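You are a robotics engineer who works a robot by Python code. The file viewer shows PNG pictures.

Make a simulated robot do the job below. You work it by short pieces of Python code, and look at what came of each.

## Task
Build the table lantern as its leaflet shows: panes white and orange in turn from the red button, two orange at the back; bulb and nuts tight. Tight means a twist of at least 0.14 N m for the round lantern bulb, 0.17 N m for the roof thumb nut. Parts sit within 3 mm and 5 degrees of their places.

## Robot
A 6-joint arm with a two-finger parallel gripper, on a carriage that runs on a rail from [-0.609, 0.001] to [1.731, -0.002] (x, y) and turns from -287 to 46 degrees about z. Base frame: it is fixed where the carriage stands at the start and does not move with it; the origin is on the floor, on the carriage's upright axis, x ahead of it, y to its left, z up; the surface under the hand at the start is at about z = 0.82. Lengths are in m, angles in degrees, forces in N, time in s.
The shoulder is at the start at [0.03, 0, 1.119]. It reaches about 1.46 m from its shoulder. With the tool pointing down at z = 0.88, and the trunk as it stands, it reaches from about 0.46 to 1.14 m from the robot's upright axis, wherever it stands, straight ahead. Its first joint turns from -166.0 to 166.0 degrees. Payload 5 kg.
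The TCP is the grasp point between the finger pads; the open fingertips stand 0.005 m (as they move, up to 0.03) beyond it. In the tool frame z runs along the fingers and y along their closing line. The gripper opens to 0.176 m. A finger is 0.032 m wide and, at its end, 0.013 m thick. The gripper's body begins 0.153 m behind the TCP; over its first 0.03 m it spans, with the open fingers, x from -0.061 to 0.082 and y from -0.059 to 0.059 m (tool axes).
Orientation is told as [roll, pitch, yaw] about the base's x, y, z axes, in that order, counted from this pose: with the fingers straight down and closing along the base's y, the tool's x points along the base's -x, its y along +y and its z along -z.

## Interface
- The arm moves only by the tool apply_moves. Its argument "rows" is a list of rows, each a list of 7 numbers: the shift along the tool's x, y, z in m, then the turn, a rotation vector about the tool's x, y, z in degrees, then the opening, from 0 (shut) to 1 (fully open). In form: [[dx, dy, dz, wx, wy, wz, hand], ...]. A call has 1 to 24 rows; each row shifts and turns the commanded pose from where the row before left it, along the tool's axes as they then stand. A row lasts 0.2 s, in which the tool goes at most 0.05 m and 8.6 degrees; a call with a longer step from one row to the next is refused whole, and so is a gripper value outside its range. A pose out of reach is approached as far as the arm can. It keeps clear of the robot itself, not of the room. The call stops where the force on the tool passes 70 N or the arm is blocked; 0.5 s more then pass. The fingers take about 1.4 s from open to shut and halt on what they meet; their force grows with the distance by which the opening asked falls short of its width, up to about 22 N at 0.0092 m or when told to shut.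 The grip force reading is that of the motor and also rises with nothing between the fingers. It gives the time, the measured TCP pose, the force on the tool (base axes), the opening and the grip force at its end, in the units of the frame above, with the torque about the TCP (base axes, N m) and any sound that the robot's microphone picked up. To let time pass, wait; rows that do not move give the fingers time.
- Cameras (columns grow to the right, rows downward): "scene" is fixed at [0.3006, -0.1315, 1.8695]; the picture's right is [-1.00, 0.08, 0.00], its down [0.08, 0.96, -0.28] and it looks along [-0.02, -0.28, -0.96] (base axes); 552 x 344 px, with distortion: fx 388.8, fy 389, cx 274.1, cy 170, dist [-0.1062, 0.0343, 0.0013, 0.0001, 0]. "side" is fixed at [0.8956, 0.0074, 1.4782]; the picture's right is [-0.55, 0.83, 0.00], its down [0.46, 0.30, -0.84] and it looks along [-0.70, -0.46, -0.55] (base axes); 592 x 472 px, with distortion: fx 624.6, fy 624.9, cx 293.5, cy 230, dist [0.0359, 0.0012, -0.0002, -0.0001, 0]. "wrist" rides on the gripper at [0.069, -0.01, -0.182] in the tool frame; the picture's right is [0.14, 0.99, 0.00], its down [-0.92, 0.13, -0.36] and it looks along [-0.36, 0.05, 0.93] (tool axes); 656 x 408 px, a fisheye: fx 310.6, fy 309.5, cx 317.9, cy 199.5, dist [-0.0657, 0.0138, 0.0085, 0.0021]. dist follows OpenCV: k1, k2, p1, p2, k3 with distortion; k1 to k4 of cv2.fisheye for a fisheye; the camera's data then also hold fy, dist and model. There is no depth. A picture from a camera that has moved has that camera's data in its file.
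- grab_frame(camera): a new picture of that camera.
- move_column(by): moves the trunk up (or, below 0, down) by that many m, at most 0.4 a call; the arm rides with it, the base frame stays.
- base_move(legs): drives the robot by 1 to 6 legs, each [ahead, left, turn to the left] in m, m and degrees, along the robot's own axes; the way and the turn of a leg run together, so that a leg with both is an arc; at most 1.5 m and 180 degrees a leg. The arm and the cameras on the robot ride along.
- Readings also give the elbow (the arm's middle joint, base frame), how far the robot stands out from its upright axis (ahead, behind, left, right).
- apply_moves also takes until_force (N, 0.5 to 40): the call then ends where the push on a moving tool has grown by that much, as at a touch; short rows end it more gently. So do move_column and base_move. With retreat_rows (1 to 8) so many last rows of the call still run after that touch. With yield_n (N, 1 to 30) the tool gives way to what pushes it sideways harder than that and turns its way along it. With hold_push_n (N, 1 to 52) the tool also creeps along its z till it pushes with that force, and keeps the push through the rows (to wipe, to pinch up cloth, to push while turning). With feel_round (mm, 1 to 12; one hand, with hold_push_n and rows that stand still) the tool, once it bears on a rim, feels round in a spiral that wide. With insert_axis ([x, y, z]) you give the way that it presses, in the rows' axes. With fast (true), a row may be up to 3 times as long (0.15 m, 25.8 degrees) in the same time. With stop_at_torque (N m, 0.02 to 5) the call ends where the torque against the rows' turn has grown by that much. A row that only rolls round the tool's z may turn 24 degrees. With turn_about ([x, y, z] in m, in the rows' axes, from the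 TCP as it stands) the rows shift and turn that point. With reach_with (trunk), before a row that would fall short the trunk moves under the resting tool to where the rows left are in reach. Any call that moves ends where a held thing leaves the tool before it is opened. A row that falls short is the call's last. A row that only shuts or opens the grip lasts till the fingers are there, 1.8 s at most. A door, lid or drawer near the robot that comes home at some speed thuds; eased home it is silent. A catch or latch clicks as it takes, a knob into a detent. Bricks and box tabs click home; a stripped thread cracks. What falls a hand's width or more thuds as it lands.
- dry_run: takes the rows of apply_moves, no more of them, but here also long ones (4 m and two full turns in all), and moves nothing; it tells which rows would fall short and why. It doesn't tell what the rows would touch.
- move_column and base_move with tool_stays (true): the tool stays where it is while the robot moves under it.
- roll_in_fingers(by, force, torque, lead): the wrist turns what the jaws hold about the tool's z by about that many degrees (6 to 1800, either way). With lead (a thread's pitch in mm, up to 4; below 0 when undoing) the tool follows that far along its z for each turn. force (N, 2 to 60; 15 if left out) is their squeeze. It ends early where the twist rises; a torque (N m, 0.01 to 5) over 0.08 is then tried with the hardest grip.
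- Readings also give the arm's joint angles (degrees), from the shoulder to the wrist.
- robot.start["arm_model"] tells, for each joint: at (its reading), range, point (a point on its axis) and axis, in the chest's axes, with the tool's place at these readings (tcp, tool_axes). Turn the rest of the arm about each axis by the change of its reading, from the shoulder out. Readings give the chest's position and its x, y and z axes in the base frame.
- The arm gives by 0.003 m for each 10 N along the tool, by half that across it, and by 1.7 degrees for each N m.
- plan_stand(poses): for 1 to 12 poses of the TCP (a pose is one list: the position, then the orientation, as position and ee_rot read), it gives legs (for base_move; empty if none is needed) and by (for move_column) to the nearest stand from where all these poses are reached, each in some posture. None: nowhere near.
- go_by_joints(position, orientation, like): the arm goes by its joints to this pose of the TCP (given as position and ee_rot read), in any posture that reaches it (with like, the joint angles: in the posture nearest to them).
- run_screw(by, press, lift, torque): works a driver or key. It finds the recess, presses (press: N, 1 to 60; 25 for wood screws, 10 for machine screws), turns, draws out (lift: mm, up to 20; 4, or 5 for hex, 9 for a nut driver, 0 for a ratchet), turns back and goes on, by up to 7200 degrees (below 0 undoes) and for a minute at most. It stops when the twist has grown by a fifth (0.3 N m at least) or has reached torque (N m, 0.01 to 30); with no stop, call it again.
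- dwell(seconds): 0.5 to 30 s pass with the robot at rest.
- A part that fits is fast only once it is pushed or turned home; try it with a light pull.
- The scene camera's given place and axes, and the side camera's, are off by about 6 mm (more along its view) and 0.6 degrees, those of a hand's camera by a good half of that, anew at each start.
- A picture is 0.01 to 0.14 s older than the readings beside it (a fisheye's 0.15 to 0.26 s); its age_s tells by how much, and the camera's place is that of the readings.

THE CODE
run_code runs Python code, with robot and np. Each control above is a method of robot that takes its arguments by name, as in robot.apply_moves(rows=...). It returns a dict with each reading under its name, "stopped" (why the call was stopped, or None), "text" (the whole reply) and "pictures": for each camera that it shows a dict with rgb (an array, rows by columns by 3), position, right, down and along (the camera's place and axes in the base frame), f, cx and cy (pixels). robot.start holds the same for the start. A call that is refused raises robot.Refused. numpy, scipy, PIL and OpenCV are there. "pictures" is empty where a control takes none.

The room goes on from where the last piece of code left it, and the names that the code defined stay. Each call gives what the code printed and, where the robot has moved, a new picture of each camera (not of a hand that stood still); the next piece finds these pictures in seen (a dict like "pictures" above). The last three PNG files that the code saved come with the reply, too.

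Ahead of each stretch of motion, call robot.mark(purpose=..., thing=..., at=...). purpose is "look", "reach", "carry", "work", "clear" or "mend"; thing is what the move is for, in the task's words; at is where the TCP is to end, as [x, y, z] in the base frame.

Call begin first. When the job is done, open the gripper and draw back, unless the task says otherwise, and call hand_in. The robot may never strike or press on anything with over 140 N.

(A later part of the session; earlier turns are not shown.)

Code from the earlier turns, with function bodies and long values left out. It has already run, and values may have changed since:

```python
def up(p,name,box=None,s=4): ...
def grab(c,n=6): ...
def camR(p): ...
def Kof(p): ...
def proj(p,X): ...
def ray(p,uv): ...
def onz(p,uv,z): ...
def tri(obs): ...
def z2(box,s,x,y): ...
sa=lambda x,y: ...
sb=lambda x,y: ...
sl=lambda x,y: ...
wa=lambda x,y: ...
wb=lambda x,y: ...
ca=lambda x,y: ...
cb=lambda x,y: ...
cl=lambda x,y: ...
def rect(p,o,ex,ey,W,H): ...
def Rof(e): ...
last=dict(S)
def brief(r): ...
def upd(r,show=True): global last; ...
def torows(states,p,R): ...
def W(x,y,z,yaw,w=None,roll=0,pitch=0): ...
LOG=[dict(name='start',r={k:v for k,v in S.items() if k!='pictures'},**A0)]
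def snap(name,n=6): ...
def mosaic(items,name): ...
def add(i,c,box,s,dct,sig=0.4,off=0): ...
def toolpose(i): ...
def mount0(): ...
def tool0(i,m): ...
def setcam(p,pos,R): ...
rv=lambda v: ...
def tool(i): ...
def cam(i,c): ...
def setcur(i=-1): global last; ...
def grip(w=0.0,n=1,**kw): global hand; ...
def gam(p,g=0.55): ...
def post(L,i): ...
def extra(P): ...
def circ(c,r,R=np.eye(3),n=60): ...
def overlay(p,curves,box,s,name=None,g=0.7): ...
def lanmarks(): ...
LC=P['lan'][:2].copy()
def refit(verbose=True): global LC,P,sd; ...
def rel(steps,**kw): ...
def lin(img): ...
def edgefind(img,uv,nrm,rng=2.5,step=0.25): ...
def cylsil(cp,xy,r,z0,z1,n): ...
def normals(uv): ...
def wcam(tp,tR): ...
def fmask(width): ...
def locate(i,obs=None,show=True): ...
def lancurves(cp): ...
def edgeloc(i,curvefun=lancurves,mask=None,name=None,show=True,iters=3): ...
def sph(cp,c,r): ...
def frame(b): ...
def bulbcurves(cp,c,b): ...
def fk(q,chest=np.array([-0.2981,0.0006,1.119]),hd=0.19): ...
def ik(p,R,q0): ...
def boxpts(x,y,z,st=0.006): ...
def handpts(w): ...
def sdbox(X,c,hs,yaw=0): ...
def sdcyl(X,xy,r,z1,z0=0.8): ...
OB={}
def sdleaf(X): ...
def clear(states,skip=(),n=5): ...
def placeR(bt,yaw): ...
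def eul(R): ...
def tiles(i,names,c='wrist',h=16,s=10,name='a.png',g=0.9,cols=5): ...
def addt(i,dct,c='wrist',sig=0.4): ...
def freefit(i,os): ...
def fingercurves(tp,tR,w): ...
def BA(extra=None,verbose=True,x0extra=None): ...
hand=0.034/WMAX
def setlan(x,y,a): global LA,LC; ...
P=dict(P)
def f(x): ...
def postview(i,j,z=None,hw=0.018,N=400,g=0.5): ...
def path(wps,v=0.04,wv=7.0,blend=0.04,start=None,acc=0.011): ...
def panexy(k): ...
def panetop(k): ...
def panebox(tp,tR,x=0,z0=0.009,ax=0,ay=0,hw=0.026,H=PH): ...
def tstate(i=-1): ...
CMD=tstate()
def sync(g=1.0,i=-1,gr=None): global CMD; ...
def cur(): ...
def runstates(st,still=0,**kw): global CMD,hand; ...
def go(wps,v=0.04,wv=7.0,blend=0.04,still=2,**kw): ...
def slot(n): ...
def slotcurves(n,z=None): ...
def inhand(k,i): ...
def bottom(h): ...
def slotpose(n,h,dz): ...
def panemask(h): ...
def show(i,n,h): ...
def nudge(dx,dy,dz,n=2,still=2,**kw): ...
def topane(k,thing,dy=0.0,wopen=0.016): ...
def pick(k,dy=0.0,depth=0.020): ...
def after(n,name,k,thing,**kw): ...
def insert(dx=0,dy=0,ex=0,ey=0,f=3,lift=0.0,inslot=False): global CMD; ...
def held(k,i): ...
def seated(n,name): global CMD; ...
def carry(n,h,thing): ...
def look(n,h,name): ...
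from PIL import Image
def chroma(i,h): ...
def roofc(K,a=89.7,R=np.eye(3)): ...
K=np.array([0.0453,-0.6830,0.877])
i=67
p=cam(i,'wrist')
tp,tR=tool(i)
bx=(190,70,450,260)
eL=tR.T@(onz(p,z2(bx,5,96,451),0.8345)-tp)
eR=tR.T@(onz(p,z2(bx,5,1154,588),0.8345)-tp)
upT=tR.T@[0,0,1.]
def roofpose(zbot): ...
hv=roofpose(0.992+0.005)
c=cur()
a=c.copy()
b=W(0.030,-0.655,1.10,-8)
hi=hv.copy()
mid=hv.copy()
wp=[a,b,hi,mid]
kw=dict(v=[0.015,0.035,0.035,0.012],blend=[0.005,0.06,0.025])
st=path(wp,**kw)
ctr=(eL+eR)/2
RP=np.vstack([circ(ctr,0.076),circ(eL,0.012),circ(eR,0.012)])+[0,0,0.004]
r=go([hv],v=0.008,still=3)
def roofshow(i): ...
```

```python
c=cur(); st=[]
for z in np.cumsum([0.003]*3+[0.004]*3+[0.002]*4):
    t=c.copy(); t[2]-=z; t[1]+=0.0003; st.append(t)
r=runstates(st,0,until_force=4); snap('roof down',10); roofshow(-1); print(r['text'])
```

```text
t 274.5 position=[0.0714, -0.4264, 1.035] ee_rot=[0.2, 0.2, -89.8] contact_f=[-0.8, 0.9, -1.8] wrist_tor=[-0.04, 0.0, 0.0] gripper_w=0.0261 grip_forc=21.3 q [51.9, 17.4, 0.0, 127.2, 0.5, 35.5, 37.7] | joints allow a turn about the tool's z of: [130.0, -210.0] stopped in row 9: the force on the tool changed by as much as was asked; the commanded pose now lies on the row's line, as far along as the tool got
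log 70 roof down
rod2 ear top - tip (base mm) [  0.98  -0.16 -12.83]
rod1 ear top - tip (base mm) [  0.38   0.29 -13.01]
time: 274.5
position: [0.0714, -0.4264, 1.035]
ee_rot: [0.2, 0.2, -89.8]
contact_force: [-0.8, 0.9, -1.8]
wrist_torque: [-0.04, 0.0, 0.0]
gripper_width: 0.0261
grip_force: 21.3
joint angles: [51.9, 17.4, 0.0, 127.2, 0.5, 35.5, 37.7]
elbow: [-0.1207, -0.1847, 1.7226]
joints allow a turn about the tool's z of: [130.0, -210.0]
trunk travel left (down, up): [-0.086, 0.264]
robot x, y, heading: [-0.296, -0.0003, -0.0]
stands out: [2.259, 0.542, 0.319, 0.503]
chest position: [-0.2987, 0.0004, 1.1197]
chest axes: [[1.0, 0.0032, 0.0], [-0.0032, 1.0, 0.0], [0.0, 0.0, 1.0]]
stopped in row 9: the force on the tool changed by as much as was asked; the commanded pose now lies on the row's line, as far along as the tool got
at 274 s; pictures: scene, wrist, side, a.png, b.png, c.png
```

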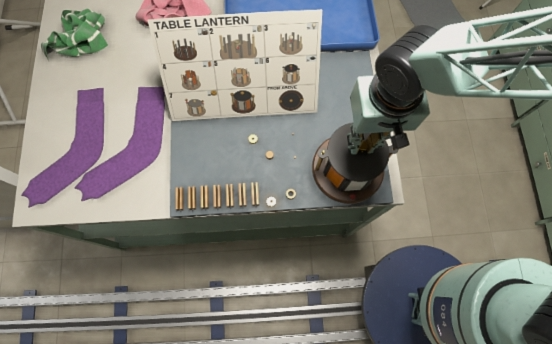

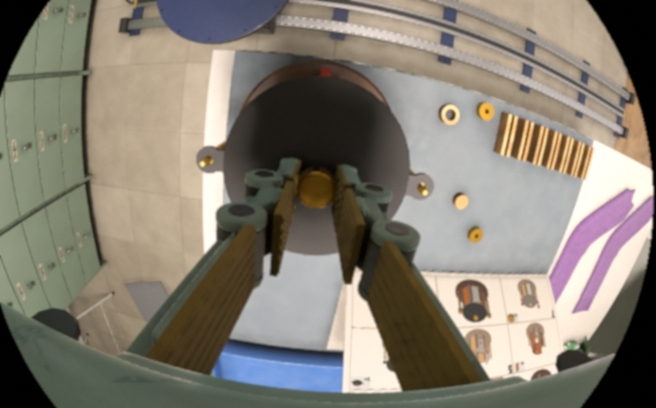

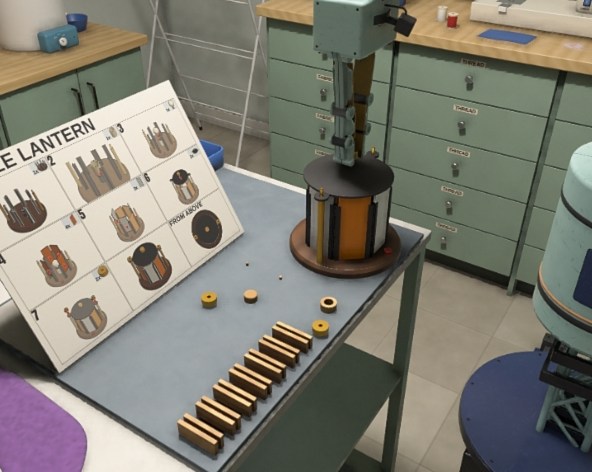

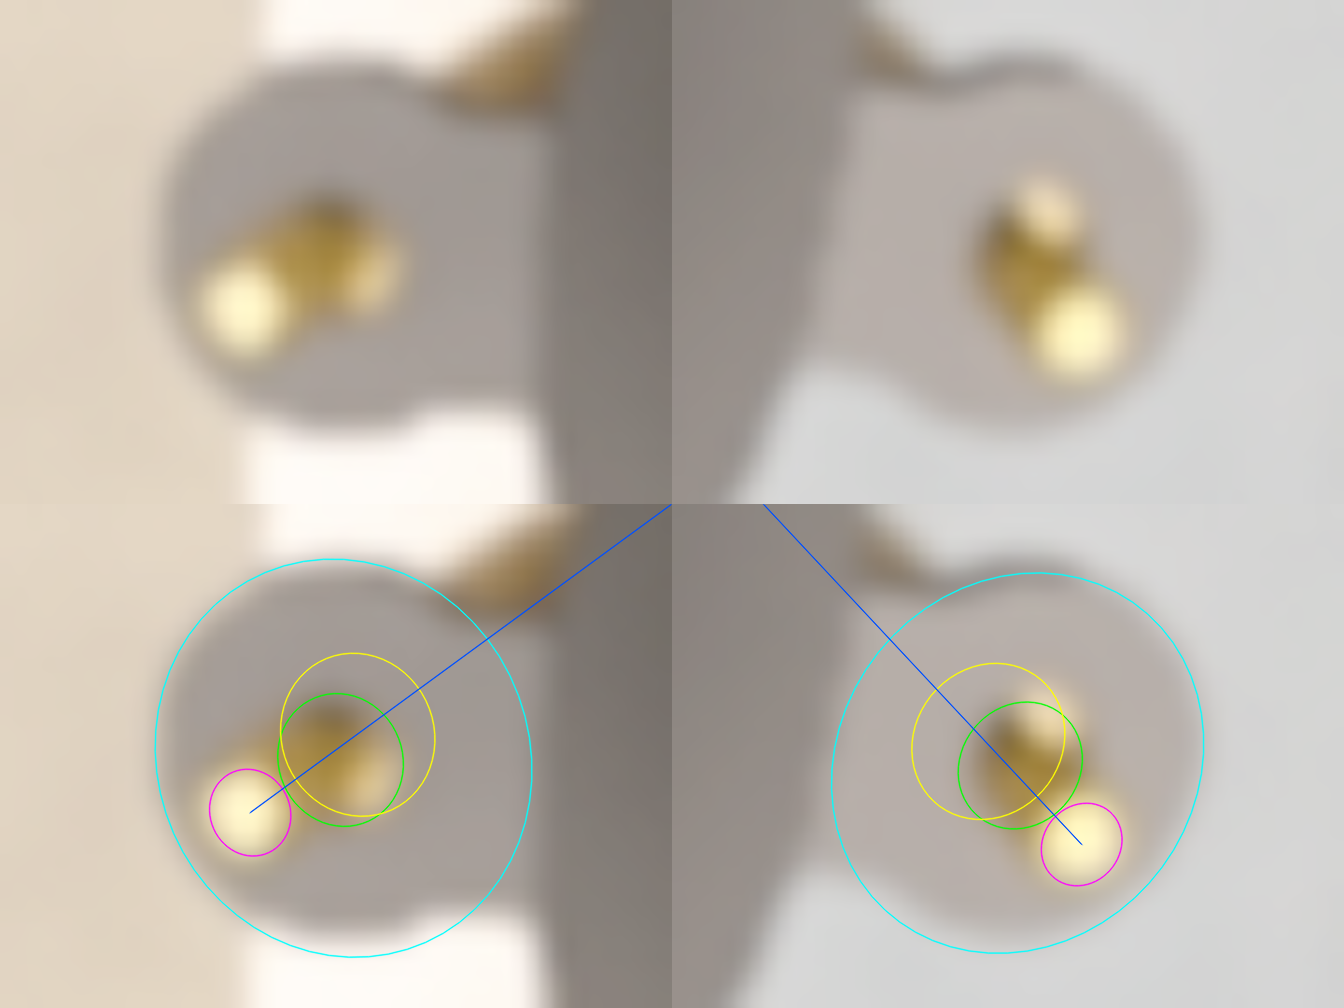

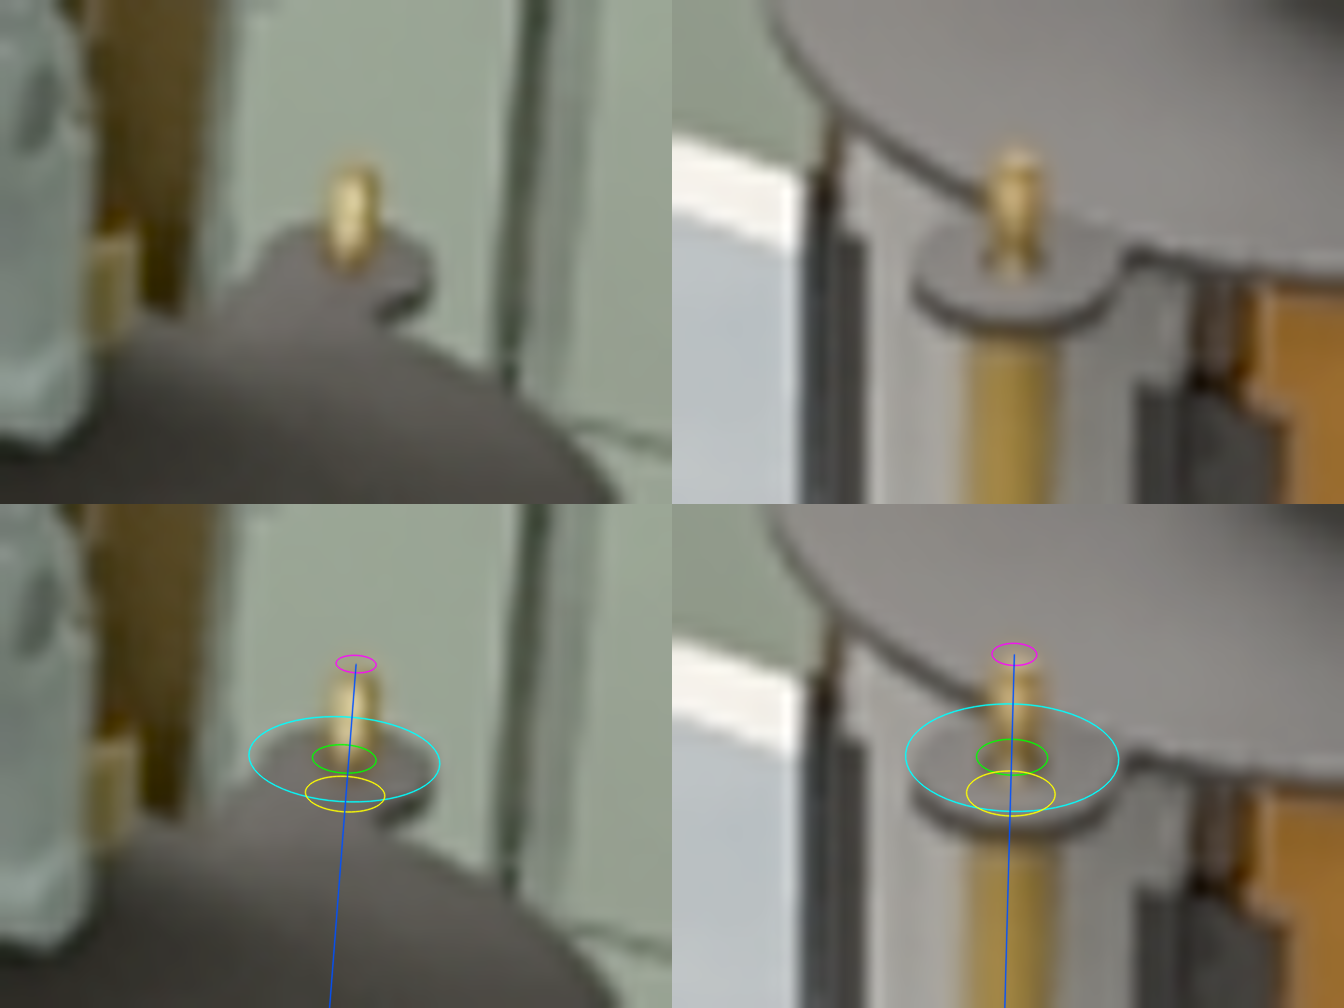

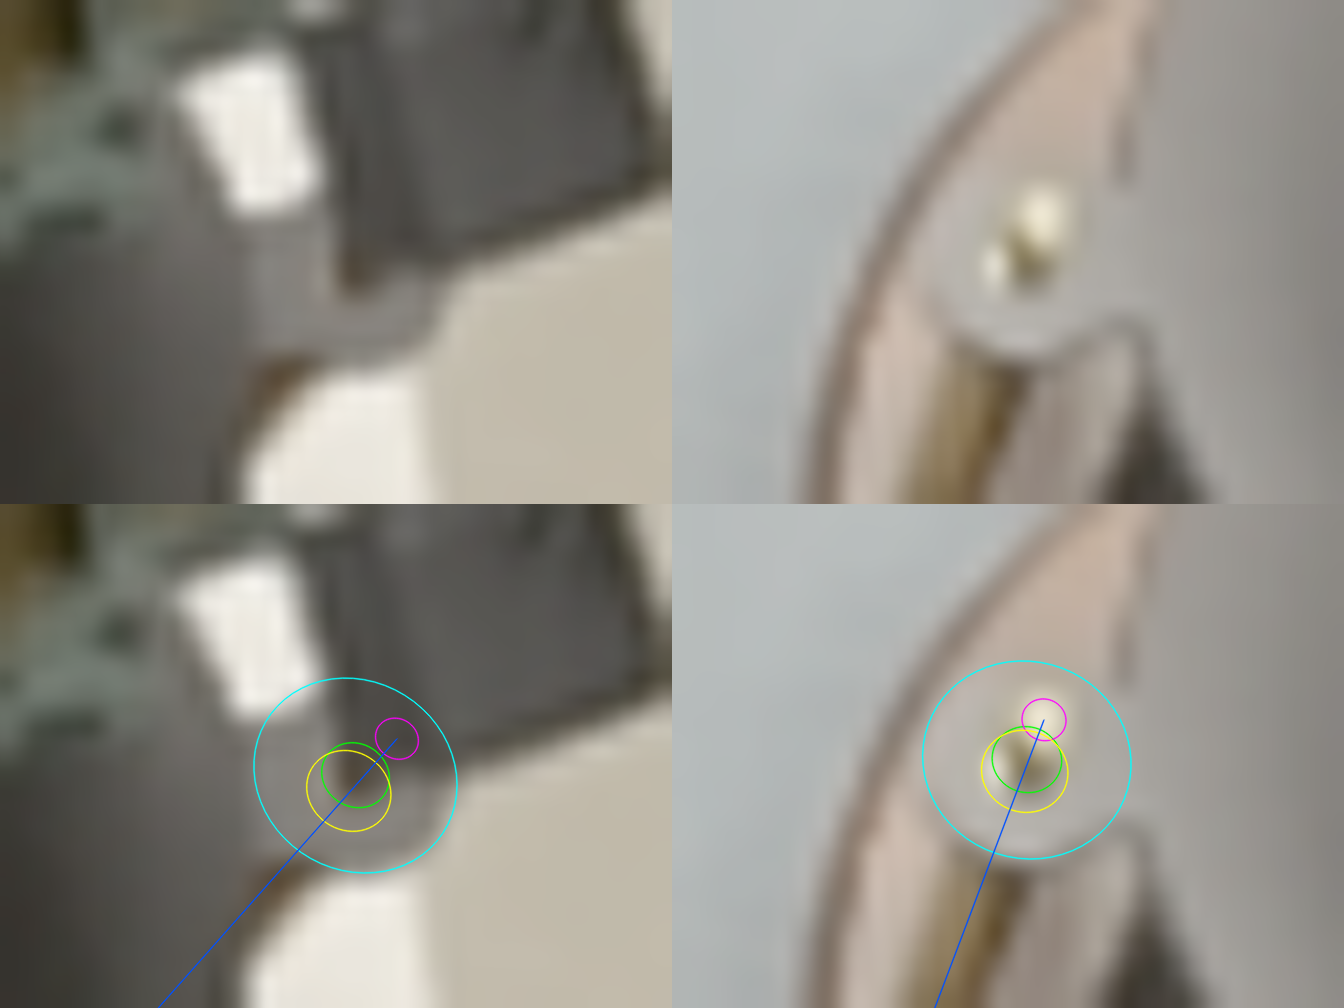

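```python
def nutc(N,r=0.0133,hh=0.0135): return [circ(N,r),circ(N-[0,0,hh],r),circ(N,0.003)]
rows=[]
for wc in(0,1):
    ims=[]
    for k in('nutA','nutB'):
        for i,cn,hw,s in((64,'side',16,12),(60 if k=='nutB' else 70,'wrist',16,12)):
            p=cam(i,cn); u,v=np.round(proj(p,P[k]-[0,0,.006])[0]).astype(int); ims.append(overlay(p,nutc(P[k]) if wc else [],(u-hw,v-hw,u+hw,v+hw),s,g=.8))
    rows.append(np.hstack(ims))
Image.fromarray(np.vstack(rows)).save('a.png')
mosaic([(LOG[64]['side'],(40,250,130,350),8),(LOG[65]['wrist'],(80,210,160,350),6)],'b.png')
```

```text
at 274 s; pictures: a.png, b.png
```

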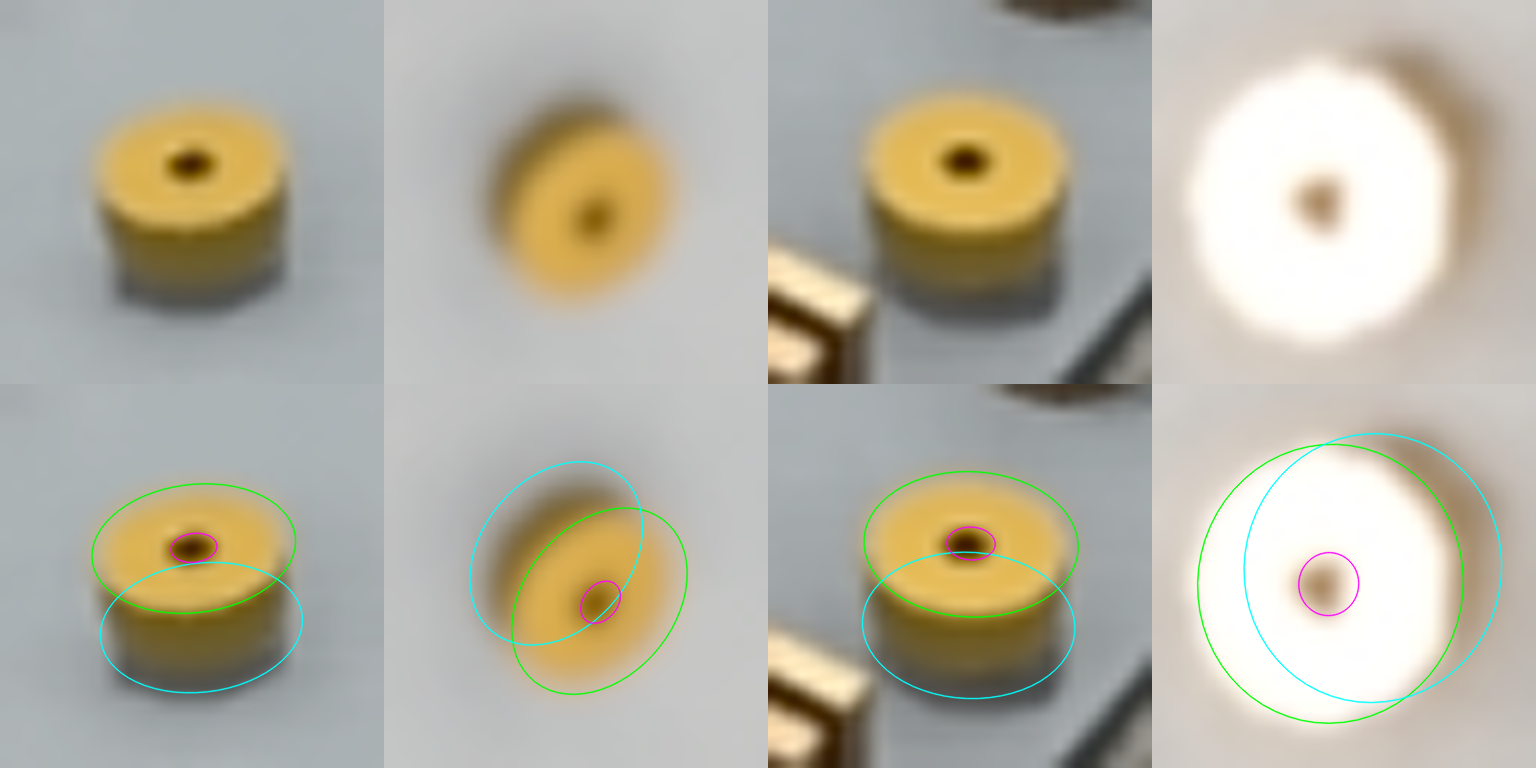

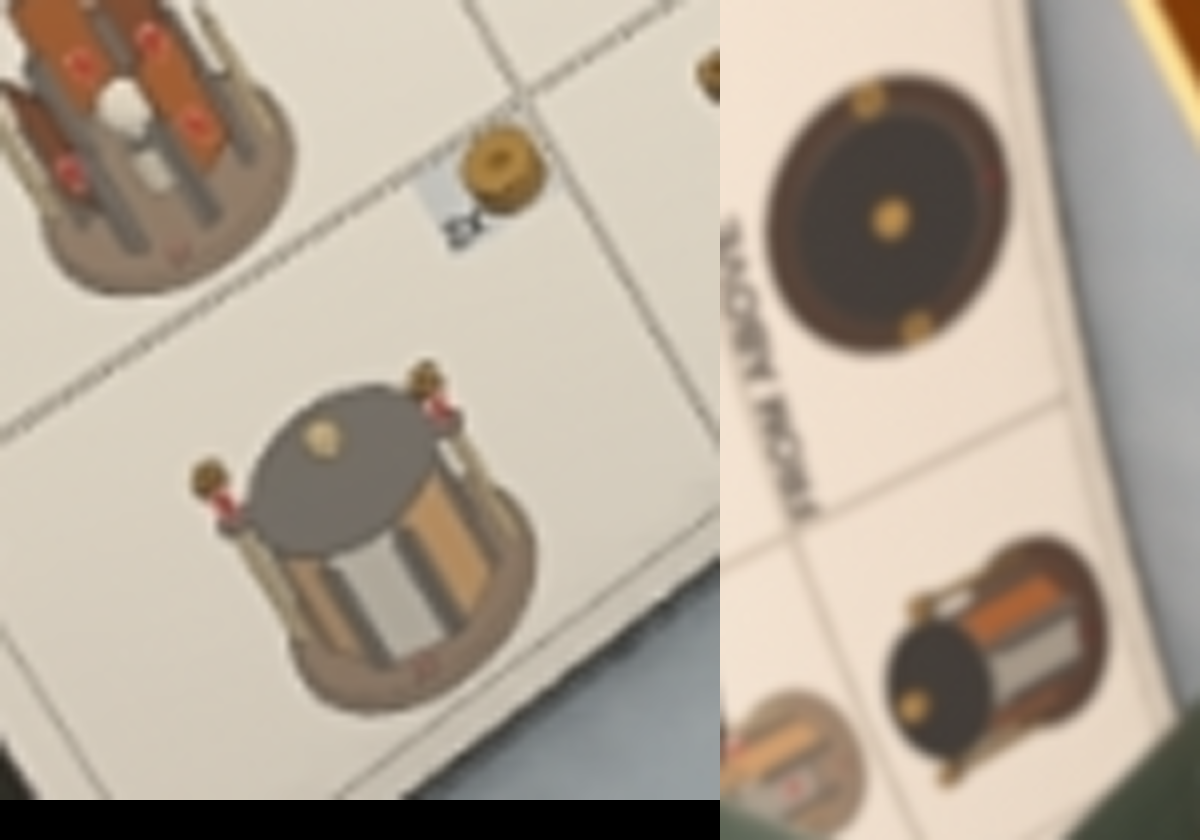

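```python
for j,d in enumerate(LOG[:26]): print(j,d['name'],d['r'].get('time'),d['r'].get('position'),d['r'].get('ee_rot'),d['r'].get('gripper_width'))
for j,d in enumerate(LOG[:26]):
    if 'roll' in d['r'].get('text',''): print(j,d['r']['text'])
def cone(K,za,ra=0.004): return [circ([K[0],K[1],za],ra)]+[np.array([[K[0]+ra*np.cos(t),K[1]+ra*np.sin(t),za],[K[0]+.0757*np.cos(t),K[1]+.0757*np.sin(t),0.834]]) for t in np.arange(8)*np.pi/4]
K0=np.array([0.0450,-0.6826,0.877]); ims=[]
for i,c,hw,s in [(64,'side',20,14),(66,'side',20,14),(65,'wrist',20,14)]:
    p=cam(i,c); u,v=np.round(proj(p,K0-[0,0,0.02])[0]).astype(int); ims.append(np.vstack([overlay(p,[],(u-hw,v-hw*3//4,u+hw,v+hw*3//4),s,g=.5),overlay(p,cone(K0,0.854),(u-hw,v-hw*3//4,u+hw,v+hw*3//4),s,g=.5)]))
Image.fromarray(np.hstack(ims)).save('a.png')
```

```text
0 start 0.0 [0.252, -0.5317, 1.0895] [0.0, 0.1, 0.0] 0.1761
1 over sleeve 3.1 [0.5292, -0.4324, 1.0217] [0.0, -0.1, -90.0] 0.0582
2 sleeve gripped 6.0 [0.5311, -0.4275, 0.8729] [0.3, 0.0, -89.9] 0.0322
3 sleeve high over lantern 10.3 [0.0776, -0.437, 1.0636] [-0.3, 0.0, -90.0] 0.0322
4 sleeve hover 11.9 [0.0691, -0.4302, 0.9404] [-0.1, -0.1, -89.9] 0.0322
5 sleeve at step 13.9 [0.0697, -0.4259, 0.9189] [-0.1, -0.1, -89.9] 0.0322
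6 sleeve at step 2 15.3 [0.0714, -0.4291, 0.9181] [-0.1, -0.1, -89.9] 0.0322
7 sleeve down 34.6 [0.0702, -0.4279, 0.8878] [-0.2, 0.9, -91.0] 0.0322
8 sleeve pull 37.4 [0.0706, -0.4274, 0.8847] [-0.3, 0.9, -91.1] 0.0322
9 at bulb 41.5 [0.3038, -0.4507, 0.895] [-0.1, 0.0, -90.3] 0.0628
10 bulb down 41.5 [0.3038, -0.4507, 0.895] [-0.1, 0.0, -90.3] 0.0628
11 pre bulb 44.9 [0.3133, -0.4796, 0.9056] [-0.1, 44.8, -149.9] 0.0596
12 pre bulb again 44.9 [0.3133, -0.4796, 0.9056] [-0.1, 44.8, -149.9] 0.0596
13 at lying bulb 46.9 [0.3491, -0.4577, 0.8642] [0.2, 45.3, -149.7] 0.0596
14 bulb gripped slanted 48.1 [0.3491, -0.4577, 0.8641] [0.2, 45.3, -149.7] 0.04
15 bulb over ring 52.9 [0.2434, -0.3718, 0.922] [-31.6, -20.9, -174.1] 0.04
16 bulb in ring 55.5 [0.2442, -0.3734, 0.8959] [-31.3, -20.8, -174.1] 0.0391
17 at upright bulb 61.4 [0.2355, -0.3629, 0.8984] [0.0, 0.1, -130.0] 0.0663
18 bulb regripped 63.0 [0.2366, -0.3634, 0.8975] [0.0, 0.1, -130.0] 0.0403
19 bulb high over socket 66.7 [0.0706, -0.4277, 1.0341] [-0.2, 0.0, -89.9] 0.0403
20 bulb hover 68.6 [0.0704, -0.4255, 0.9661] [-0.1, 0.0, -89.9] 0.0403
21 bulb in socket 70.5 [0.0708, -0.4276, 0.9516] [-0.1, 0.0, -89.9] 0.0403
22 bulb roll 1 96.3 [0.0704, -0.4268, 0.9476] [0.2, 0.1, -90.5] 0.0583
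23 bulb roll 2 127.7 [0.0714, -0.4264, 0.943] [0.6, -0.2, -19.0] 0.0588
24 over o4 131.5 [0.436, -0.3691, 0.9977] [-0.3, -0.3, -90.0] 0.0177
25 grip o4 133.7 [0.4363, -0.3678, 0.9613] [0.1, 0.4, -90.1] 0.004
22 time: 96.3
position: [0.0704, -0.4268, 0.9476]
ee_rot: [0.2, 0.1, -90.5]
contact_force: [0.3, -0.4, 0.3]
mean force: [-0.02, 0.23, -0.13]
wrist_torque: [0.01, 0.01, 0.02]
gripper_width: 0.0583
grip_force: 0.1
joint angles: [52.0, 24.5, 0.0, 131.2, 0.8, 24.1, 38.0]
elbow: [-0.0745, -0.2405, 1.6924]
trunk travel left (down, up): [-0.086, 0.264]
robot x, y, heading: [-0.296, -0.0003, -0.0]
stands out: [2.259, 0.542, 0.319, 0.5]
chest position: [-0.2987, 0.0003, 1.1197]
chest axes: [[1.0, 0.0033, 0.0], [-0.0033, 1.0, 0.0], [0.0, 0.0, 1.0]]
fingers rolled: 540.0
strokes: 5
23 time: 127.7
position: [0.0714, -0.4264, 0.943]
ee_rot: [0.6, -0.2, -19.0]
contact_force: [0.5, -0.2, -0.6]
mean force: [-0.09, 0.24, 0.03]
wrist_torque: [0.02, -0.02, -0.03]
gripper_width: 0.0588
grip_force: 0.0
joint angles: [52.1, 25.0, 0.0, 131.2, 1.2, 23.9, -34.0]
elbow: [-0.0701, -0.2475, 1.6903]
trunk travel left (down, up): [-0.086, 0.264]
robot x, y, heading: [-0.296, -0.0003, -0.0]
stands out: [2.259, 0.542, 0.319, 0.502]
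chest position: [-0.2987, 0.0003, 1.1197]
chest axes: [[1.0, 0.0033, 0.0], [-0.0033, 1.0, 0.0], [0.0, 0.0, 1.0]]
fingers rolled: 527.0
strokes: 6
stopped: the twist at the wrist rose to the torque asked for
at 274 s; pictures: a.png
```

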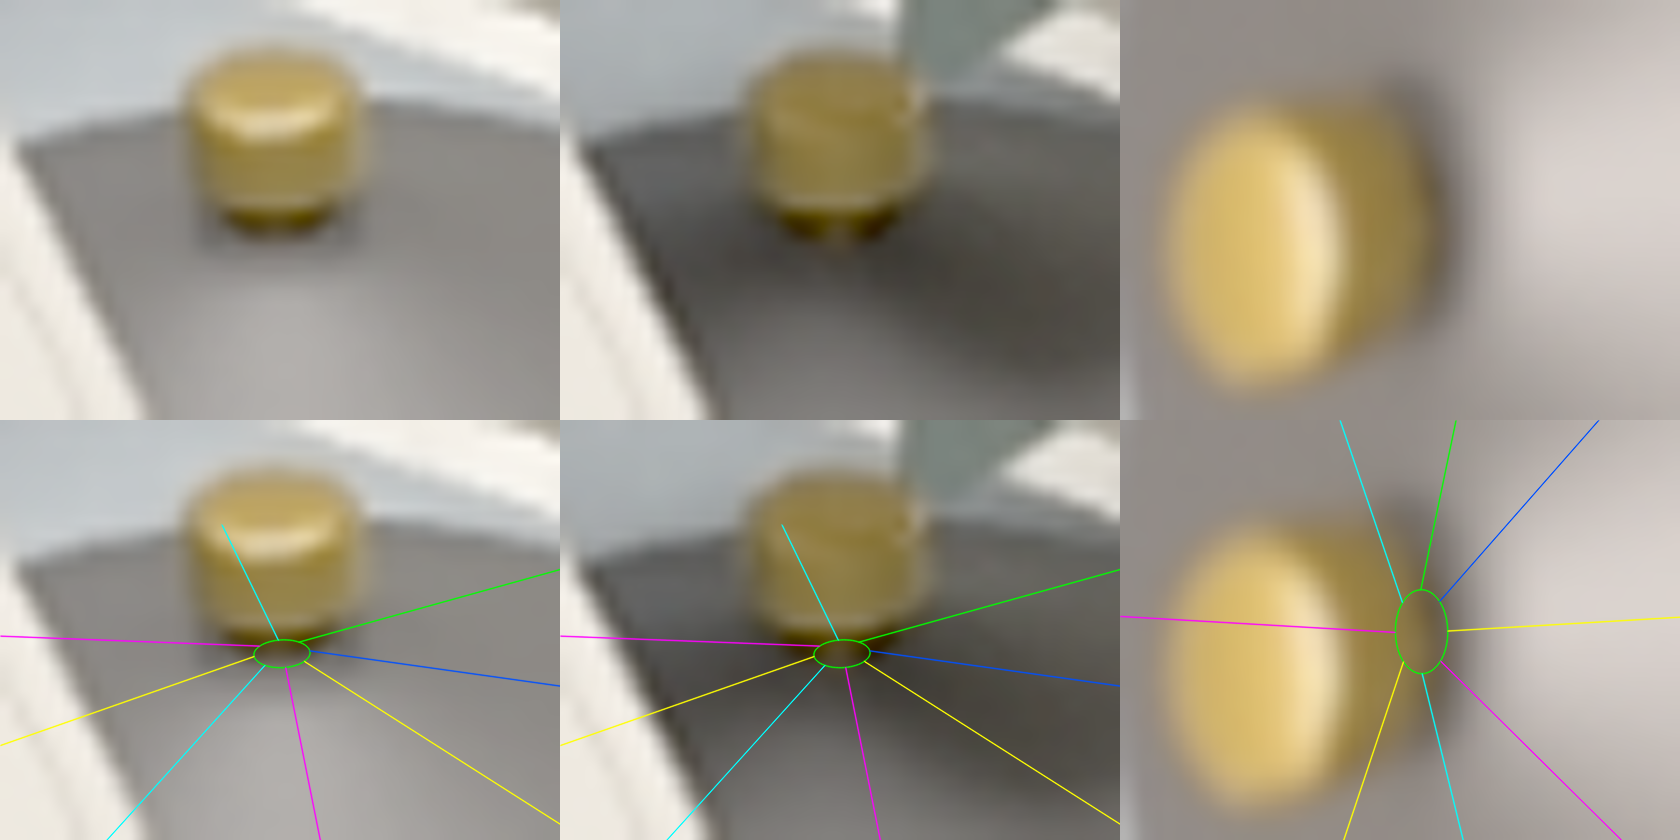

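```python
ZE=0.9782
def sdroof(X):
    rr=np.hypot(X[:,0]-LC[0],X[:,1]-LC[1]); zc=ZE+np.clip((0.0757-rr)*0.4,0,0.024)
    d1=np.hypot(np.maximum(rr-0.0757,0),np.maximum(X[:,2]-zc,0))+np.minimum(np.maximum(rr-0.0757,X[:,2]-zc),0)
    d2=np.hypot(np.maximum(rr-0.013,0),np.maximum(X[:,2]-1.0212,0))
    return np.minimum(d1,d2)
OB['roof']=sdroof
sync(0.6,-1,0.5); CMD[2]-=0.0005; c=cur(); N=P['nutB'].copy()
robot.mark(purpose='clear',thing='roof',at=[float(c[0]),float(c[1]),1.09])
grip(0.042,1)
robot.mark(purpose='reach',thing='roof thumb nut',at=[float(N[0]),float(N[1]),0.865])
wp=[W(c[0],c[1],1.055,c[5]),W(c[0],c[1],1.10,c[5]),W(N[0],N[1],1.07,-20),W(N[0],N[1],N[2]+0.029+0.018,0)]
kw=dict(v=[0.015,0.03,0.04,0.025],blend=[0.005,0.03,0.06]); clear(path(wp,**kw),n=8)
r=go(wp,still=3,**kw); snap('over nutB',8); sync(0.5,-1,0.3); i=len(LOG)-1
def nutc(N,r=0.0125,hh=0.0135,R=np.eye(3)): return [circ(N,r,R),circ(N-R@[0,0,hh],r,R),circ(N,0.003,R)]
def nutshow(i,N):
    ims=[]
    for cn,hw,s in(('wrist',45,8),('side',45,8)):
        p=cam(i,cn); u,v=np.round(proj(p,N)[0]).astype(int); bx=(u-hw,v-hw,u+hw,v+hw); print(cn,bx); ims.append(overlay(p,nutc(N)+fingercurves(*tool(i),LOG[i]['r']['gripper_width']),bx,s,g=.8))
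    Image.fromarray(np.hstack(ims)).save('a.png')
nutshow(i,N); overlay(cam(i,'side'),lanmarks()[:3],(280,130,410,285),6,'c.png');
```

```text
meas-cmd mm [ 0.7 -0.3  0.4] deg [-0.04  0.03  0.15]
t 275.1 position=[0.0724, -0.427, 1.034] ee_rot=[0.2, 0.2, -89.8] contact_f=[1.0, -0.3, -0.8] wrist_tor=[0.02, 0.03, 0.02] gripper_w=0.0424 grip_forc=0.1 q [51.8, 17.4, 0.0, 127.1, 0.4, 35.5, 37.8] | mean force: [0.13, 0.43, -0.31] joints allow a turn about the tool's z of: [130.0, -210.0]
clear(mm): [('roof', 7, 0), ('nutB', 19, 19), ('rackw3', 24, 19), ('ring', 31, 19), ('mat', 32, 19), ('pane5', 52, 0), ('pane6', 52, 0), ('pane2', 52, 0)] of 20
t 279.7 position=[0.2902, -0.3481, 0.8918] ee_rot=[-0.3, -0.1, -0.1] contact_f=[-0.5, 0.0, -0.6] wrist_tor=[0.0, 0.01, 0.01] gripper_w=0.0424 grip_forc=0.1 q [32.2, 34.8, 0.0, 118.9, -0.3, 26.2, -31.6] | mean force: [0.26, -0.16, -0.5] joints allow a turn about the tool's z of: [200.0, -140.0]
log 71 over nutB
meas-cmd mm [ 1.3 -3.7  0.8] deg [-0.28 -0.08 -0.04]
wrist (np.int64(276), np.int64(130), np.int64(366), np.int64(220))
side (np.int64(275), np.int64(280), np.int64(365), np.int64(370))
at 280 s; pictures: scene, wrist, side, a.png, c.png
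```

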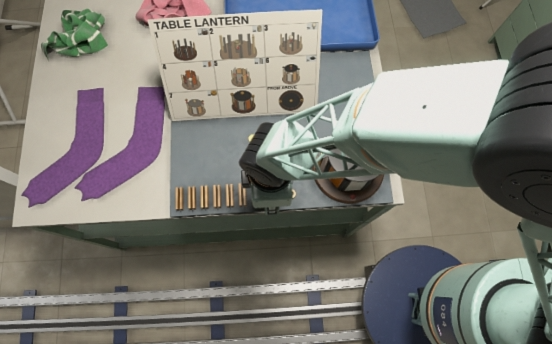

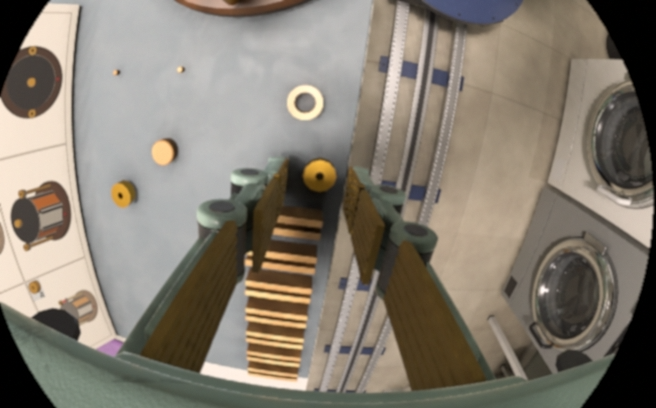

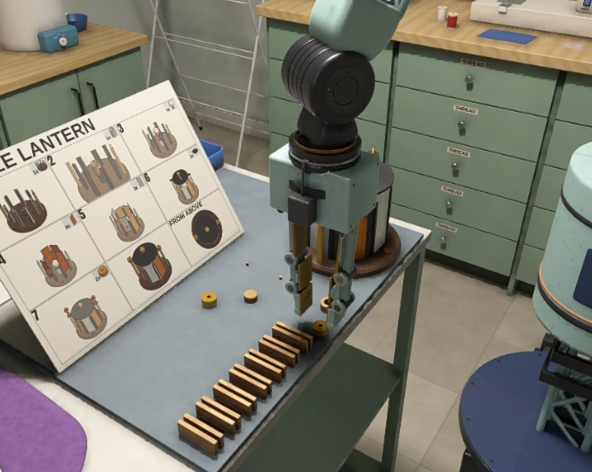

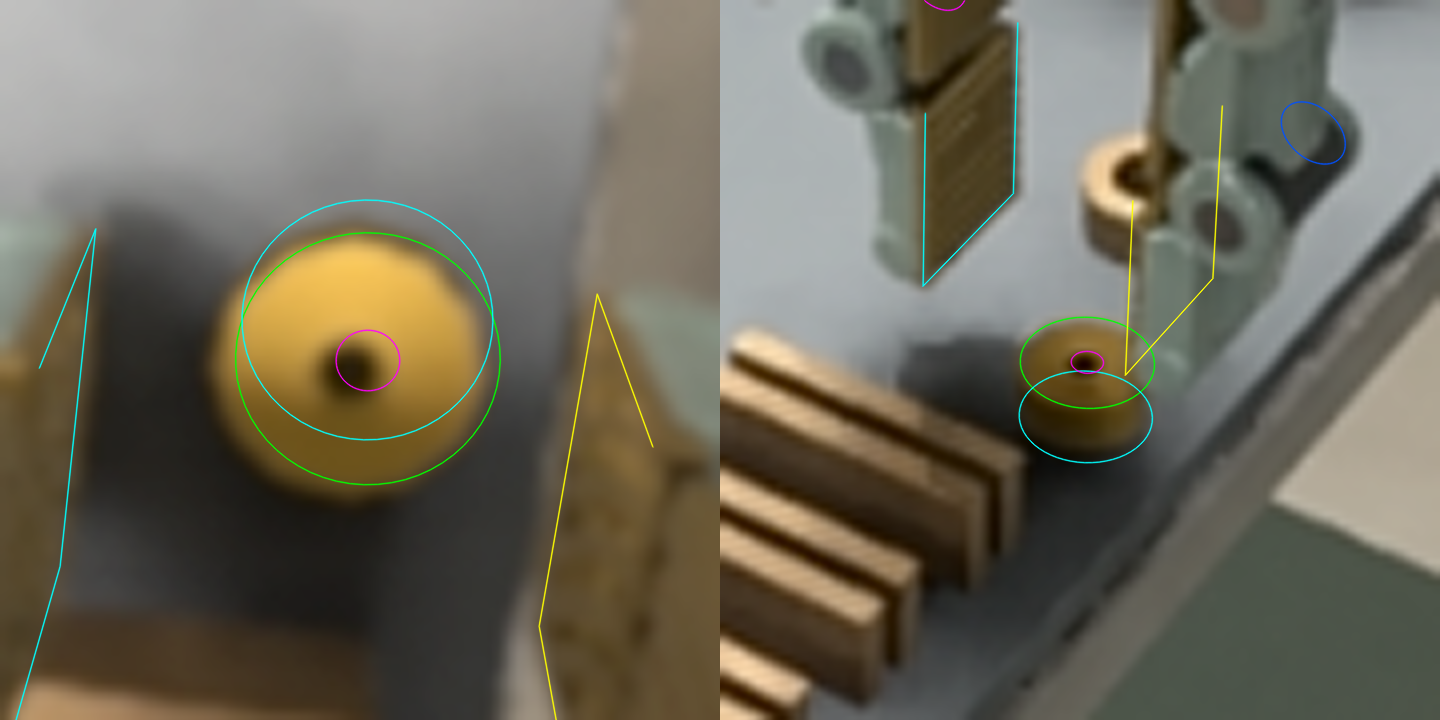

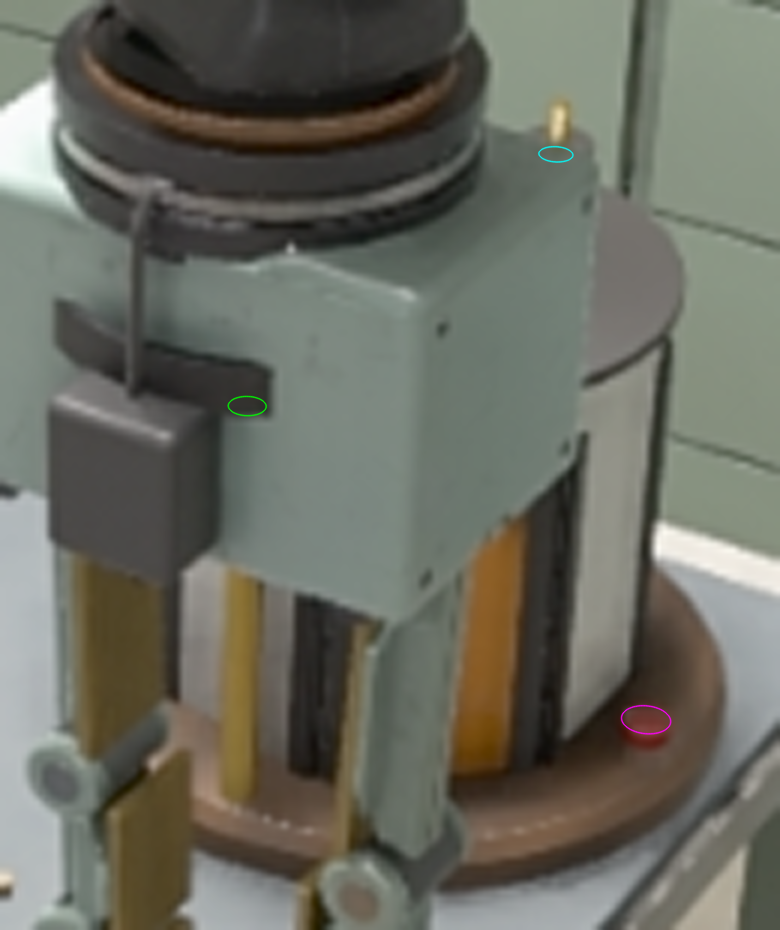

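```python
N=onz(cam(71,'wrist'),z2((276,130),8,348,371),0.8440); print(N, tool(71)[0], CMD)
r=go([W(N[0]-0.0002,N[1]+0.0002,0.8440+0.029-0.0088,0)],v=0.009,still=1)
if r['stopped'] or abs(r['contact_force'][2])>2.5: raise Exception('contact')
r=grip(0,3); snap('grip nutB',8); i=len(LOG)-1; sync(0.5,i,0.4); nutshow(i,N)
```

```text
[ 0.2908 -0.3468  0.844 ] [ 0.2907 -0.3488  0.8923] [ 0.29   -0.3469  0.8919 -0.0838 -0.0253 -0.011   0.2386]
t 280.9 position=[0.2899, -0.3462, 0.8623] ee_rot=[-0.3, 0.0, -0.1] contact_f=[0.7, -0.2, 0.2] wrist_tor=[0.04, 0.0, 0.02] gripper_w=0.0424 grip_forc=0.0 q [32.0, 37.1, 0.0, 119.5, -0.4, 23.3, -31.3] | joints allow a turn about the tool's z of: [200.0, -140.0]
t 282.1 position=[0.29, -0.3463, 0.8626] ee_rot=[-0.3, -0.1, -0.1] contact_f=[0.0, 0.2, 0.5] wrist_tor=[0.04, -0.02, 0.03] gripper_w=0.0248 grip_forc=21.9 q [32.0, 37.1, 0.0, 119.5, -0.4, 23.3, -31.3] | mean force: [-0.02, -0.1, 0.27] joints allow a turn about the tool's z of: [200.0, -140.0]
log 72 grip nutB
meas-cmd mm [-0.6  0.  -1.4] deg [-0.2  -0.12 -0.13]
wrist (np.int64(270), np.int64(144), np.int64(360), np.int64(234))
side (np.int64(274), np.int64(280), np.int64(364), np.int64(370))
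at 282 s; pictures: scene, wrist, side, a.png
```

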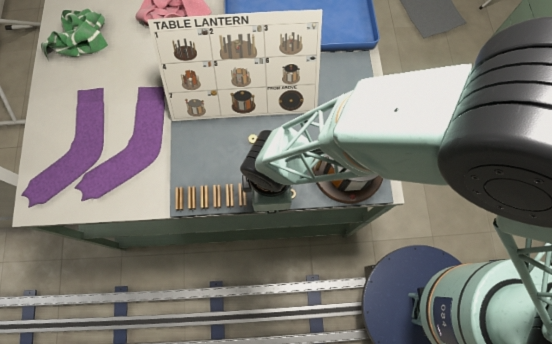

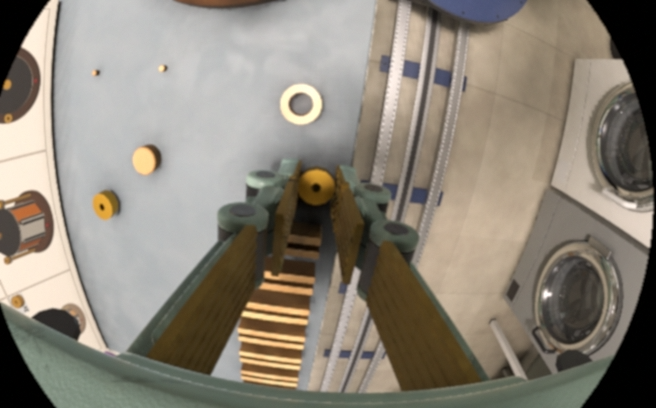

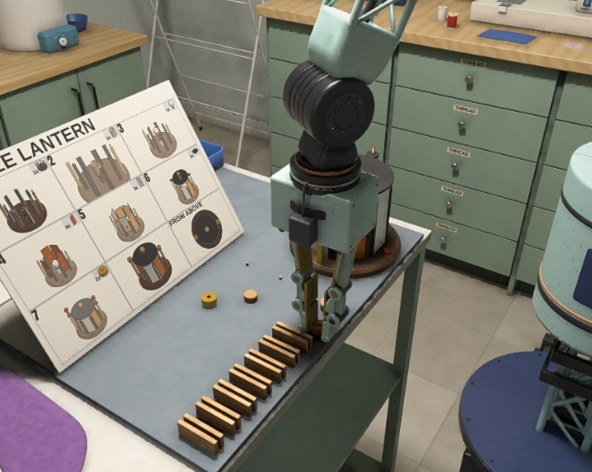

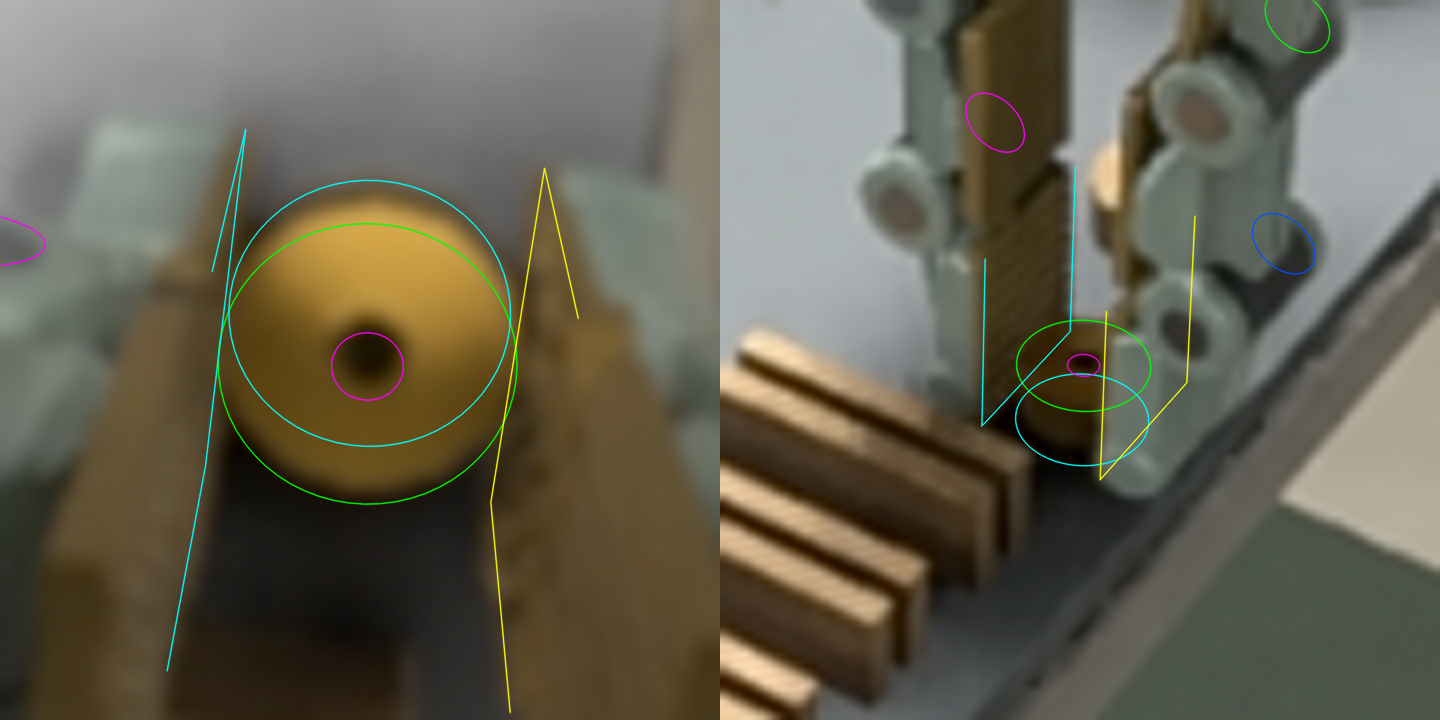

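```python
tp,tR=tool(72); nT=tR.T@(onz(cam(72,'wrist'),z2((270,144),8,368,354),0.8436)-tp); upN=tR.T@[0,0,1.]; NH=0.0136; print(nT,upN)
OB.pop('nutB',None)
def nutpose(k,gap,yaw):
    R=Rof([0,0,yaw]); T=P[k+'tip']+[0,0,gap]
    return np.r_[T-R@(nT+[0,0,NH]),0,0,yaw,hand]
def studshow(i,k):
    tp,tR=tool(i); N=tp+tR@nT; T=P[k+'tip']; B=tp+tR@(nT+[0,0,NH]); print('nut bottom - tip (base mm)',np.round((B-T)*1e3,2),'tilt',np.round(eul(tR),2),'meas-cmd',np.round((tstate(i)-CMD)[:3]*1e3,2))
    cs=[circ(N,0.0125),circ(B,0.0125),circ(N,0.003),circ(T,0.0025),np.array([T+[0,0,0.03],T-[0,0,0.14]]),circ([T[0],T[1],ZE],0.0115)]
    for cn,hw,s,nm in(('side',24,16,'b.png'),('scene',16,24,'c.png')):
        p=cam(i,cn); u,v=np.round(proj(p,T)[0]).astype(int); bx=(u-hw,v-hw,u+hw,v+hw); print(cn,bx[:2],s)
        Image.fromarray(np.hstack([overlay(p,[],bx,s,g=.6),overlay(p,cs,bx,s,g=.6)])).save(nm)
    overlay(cam(i,'wrist'),cs+[circ([LC[0],LC[1],ZE],0.0757),circ([LC[0],LC[1],1.0208],0.013),circ(P['rod1tip'],.0025),circ(P['rod2tip'],.0025)],(160,60,480,300),4,'a.png',g=.6)
hv=nutpose('rod1',0.004,60); c=cur(); a=c.copy(); a[2]+=0.025; b=W(c[0]-0.01,c[1]-0.005,1.075,15); hi=hv.copy(); hi[2]=1.085; mid=hv.copy(); mid[2]+=0.022
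wp=[a,b,hi,mid]; kw=dict(v=[0.018,0.04,0.035,0.012],blend=[0.005,0.06,0.025]); st=path(wp,**kw); clear(st,n=8)
d=robot.dry_run(rows=torows(st,c[:3],Rof(c[3:6]))); print(d['text'])
```

```text
[ 0.0002 -0.0002  0.0192] [-0.002  -0.0035 -1.    ]
clear(mm): [('mat', 19, 0), ('rackw3', 19, 0), ('ring', 26, 0), ('rods', 30, 15), ('roof', 40, 15), ('pane5', 48, 15), ('pane6', 50, 15), ('rackw2', 53, 0)] of 16
every row is in reach
at 282 s; pictures: scene, wrist, side
```

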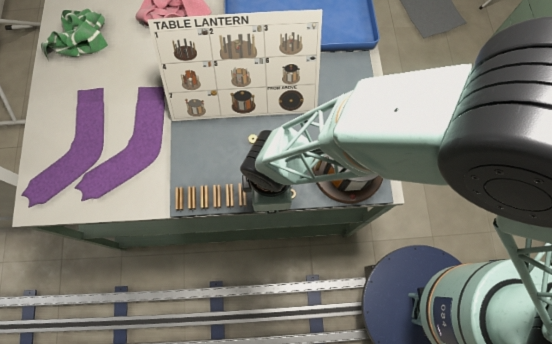

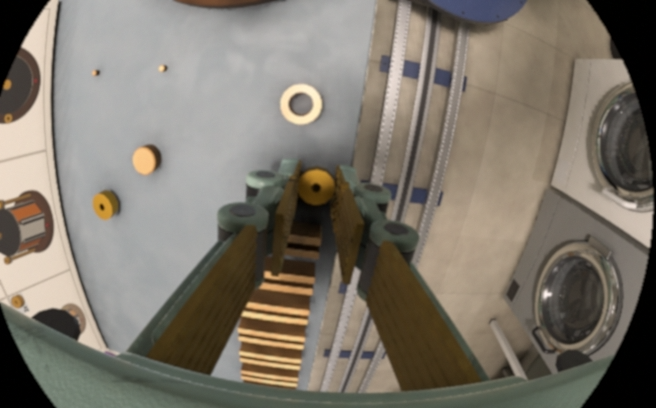

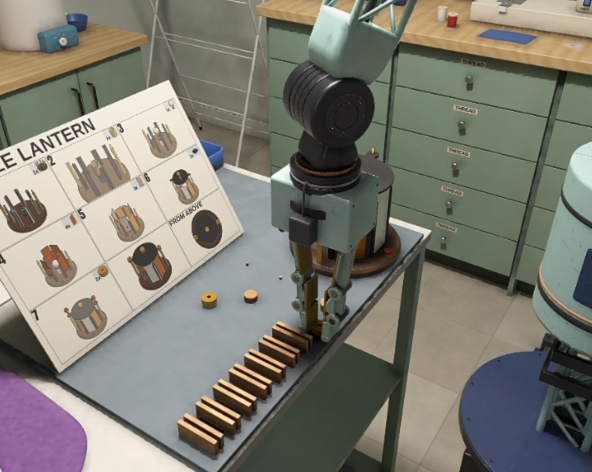

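```python
robot.mark(purpose='carry',thing='roof thumb nut',at=[float(x) for x in nutpose('rod1',-0.006,60)[:3]])
r=go(wp,still=0,**kw)
assert not r['stopped']
snap('nut mid',1); sync(0.4,-1,0.5)
r=go([hv],v=0.008,still=3); snap('nutB hover',12); studshow(-1,'rod1')
```

```text
t 285.8 position=[0.1582, -0.4242, 1.0515] ee_rot=[0.0, 0.0, 60.1] contact_f=[-0.1, 0.0, -0.7] wrist_tor=[-0.04, 0.0, 0.01] gripper_w=0.0248 grip_forc=21.6 q [45.1, 20.0, 0.0, 119.8, 0.0, 40.2, -105.1] | joints allow a turn about the tool's z of: [270.0, -60.0]
log 73 nut mid
meas-cmd mm [0.3 2.3 0.6] deg [0.02 0.05 0.05]
t 287.1 position=[0.157, -0.4267, 1.0282] ee_rot=[0.0, 0.0, 59.9] contact_f=[0.7, 0.9, -0.3] wrist_tor=[0.0, 0.0, 0.0] gripper_w=0.0248 grip_forc=22.0 q [45.3, 21.5, 0.0, 120.8, 0.0, 37.7, -105.0] | mean force: [-0.35, -0.1, -0.34] joints allow a turn about the tool's z of: [270.0, -60.0]
log 74 nutB hover
nut bottom - tip (base mm) [-0.3  -0.07  4.05] tilt [ 0.01 -0.05 59.88] meas-cmd [-0.31 -0.09  0.05]
side (np.int64(297), np.int64(163)) 16
scene (np.int64(307), np.int64(135)) 24
at 287 s; pictures: scene, wrist, side, b.png, c.png, a.png
```

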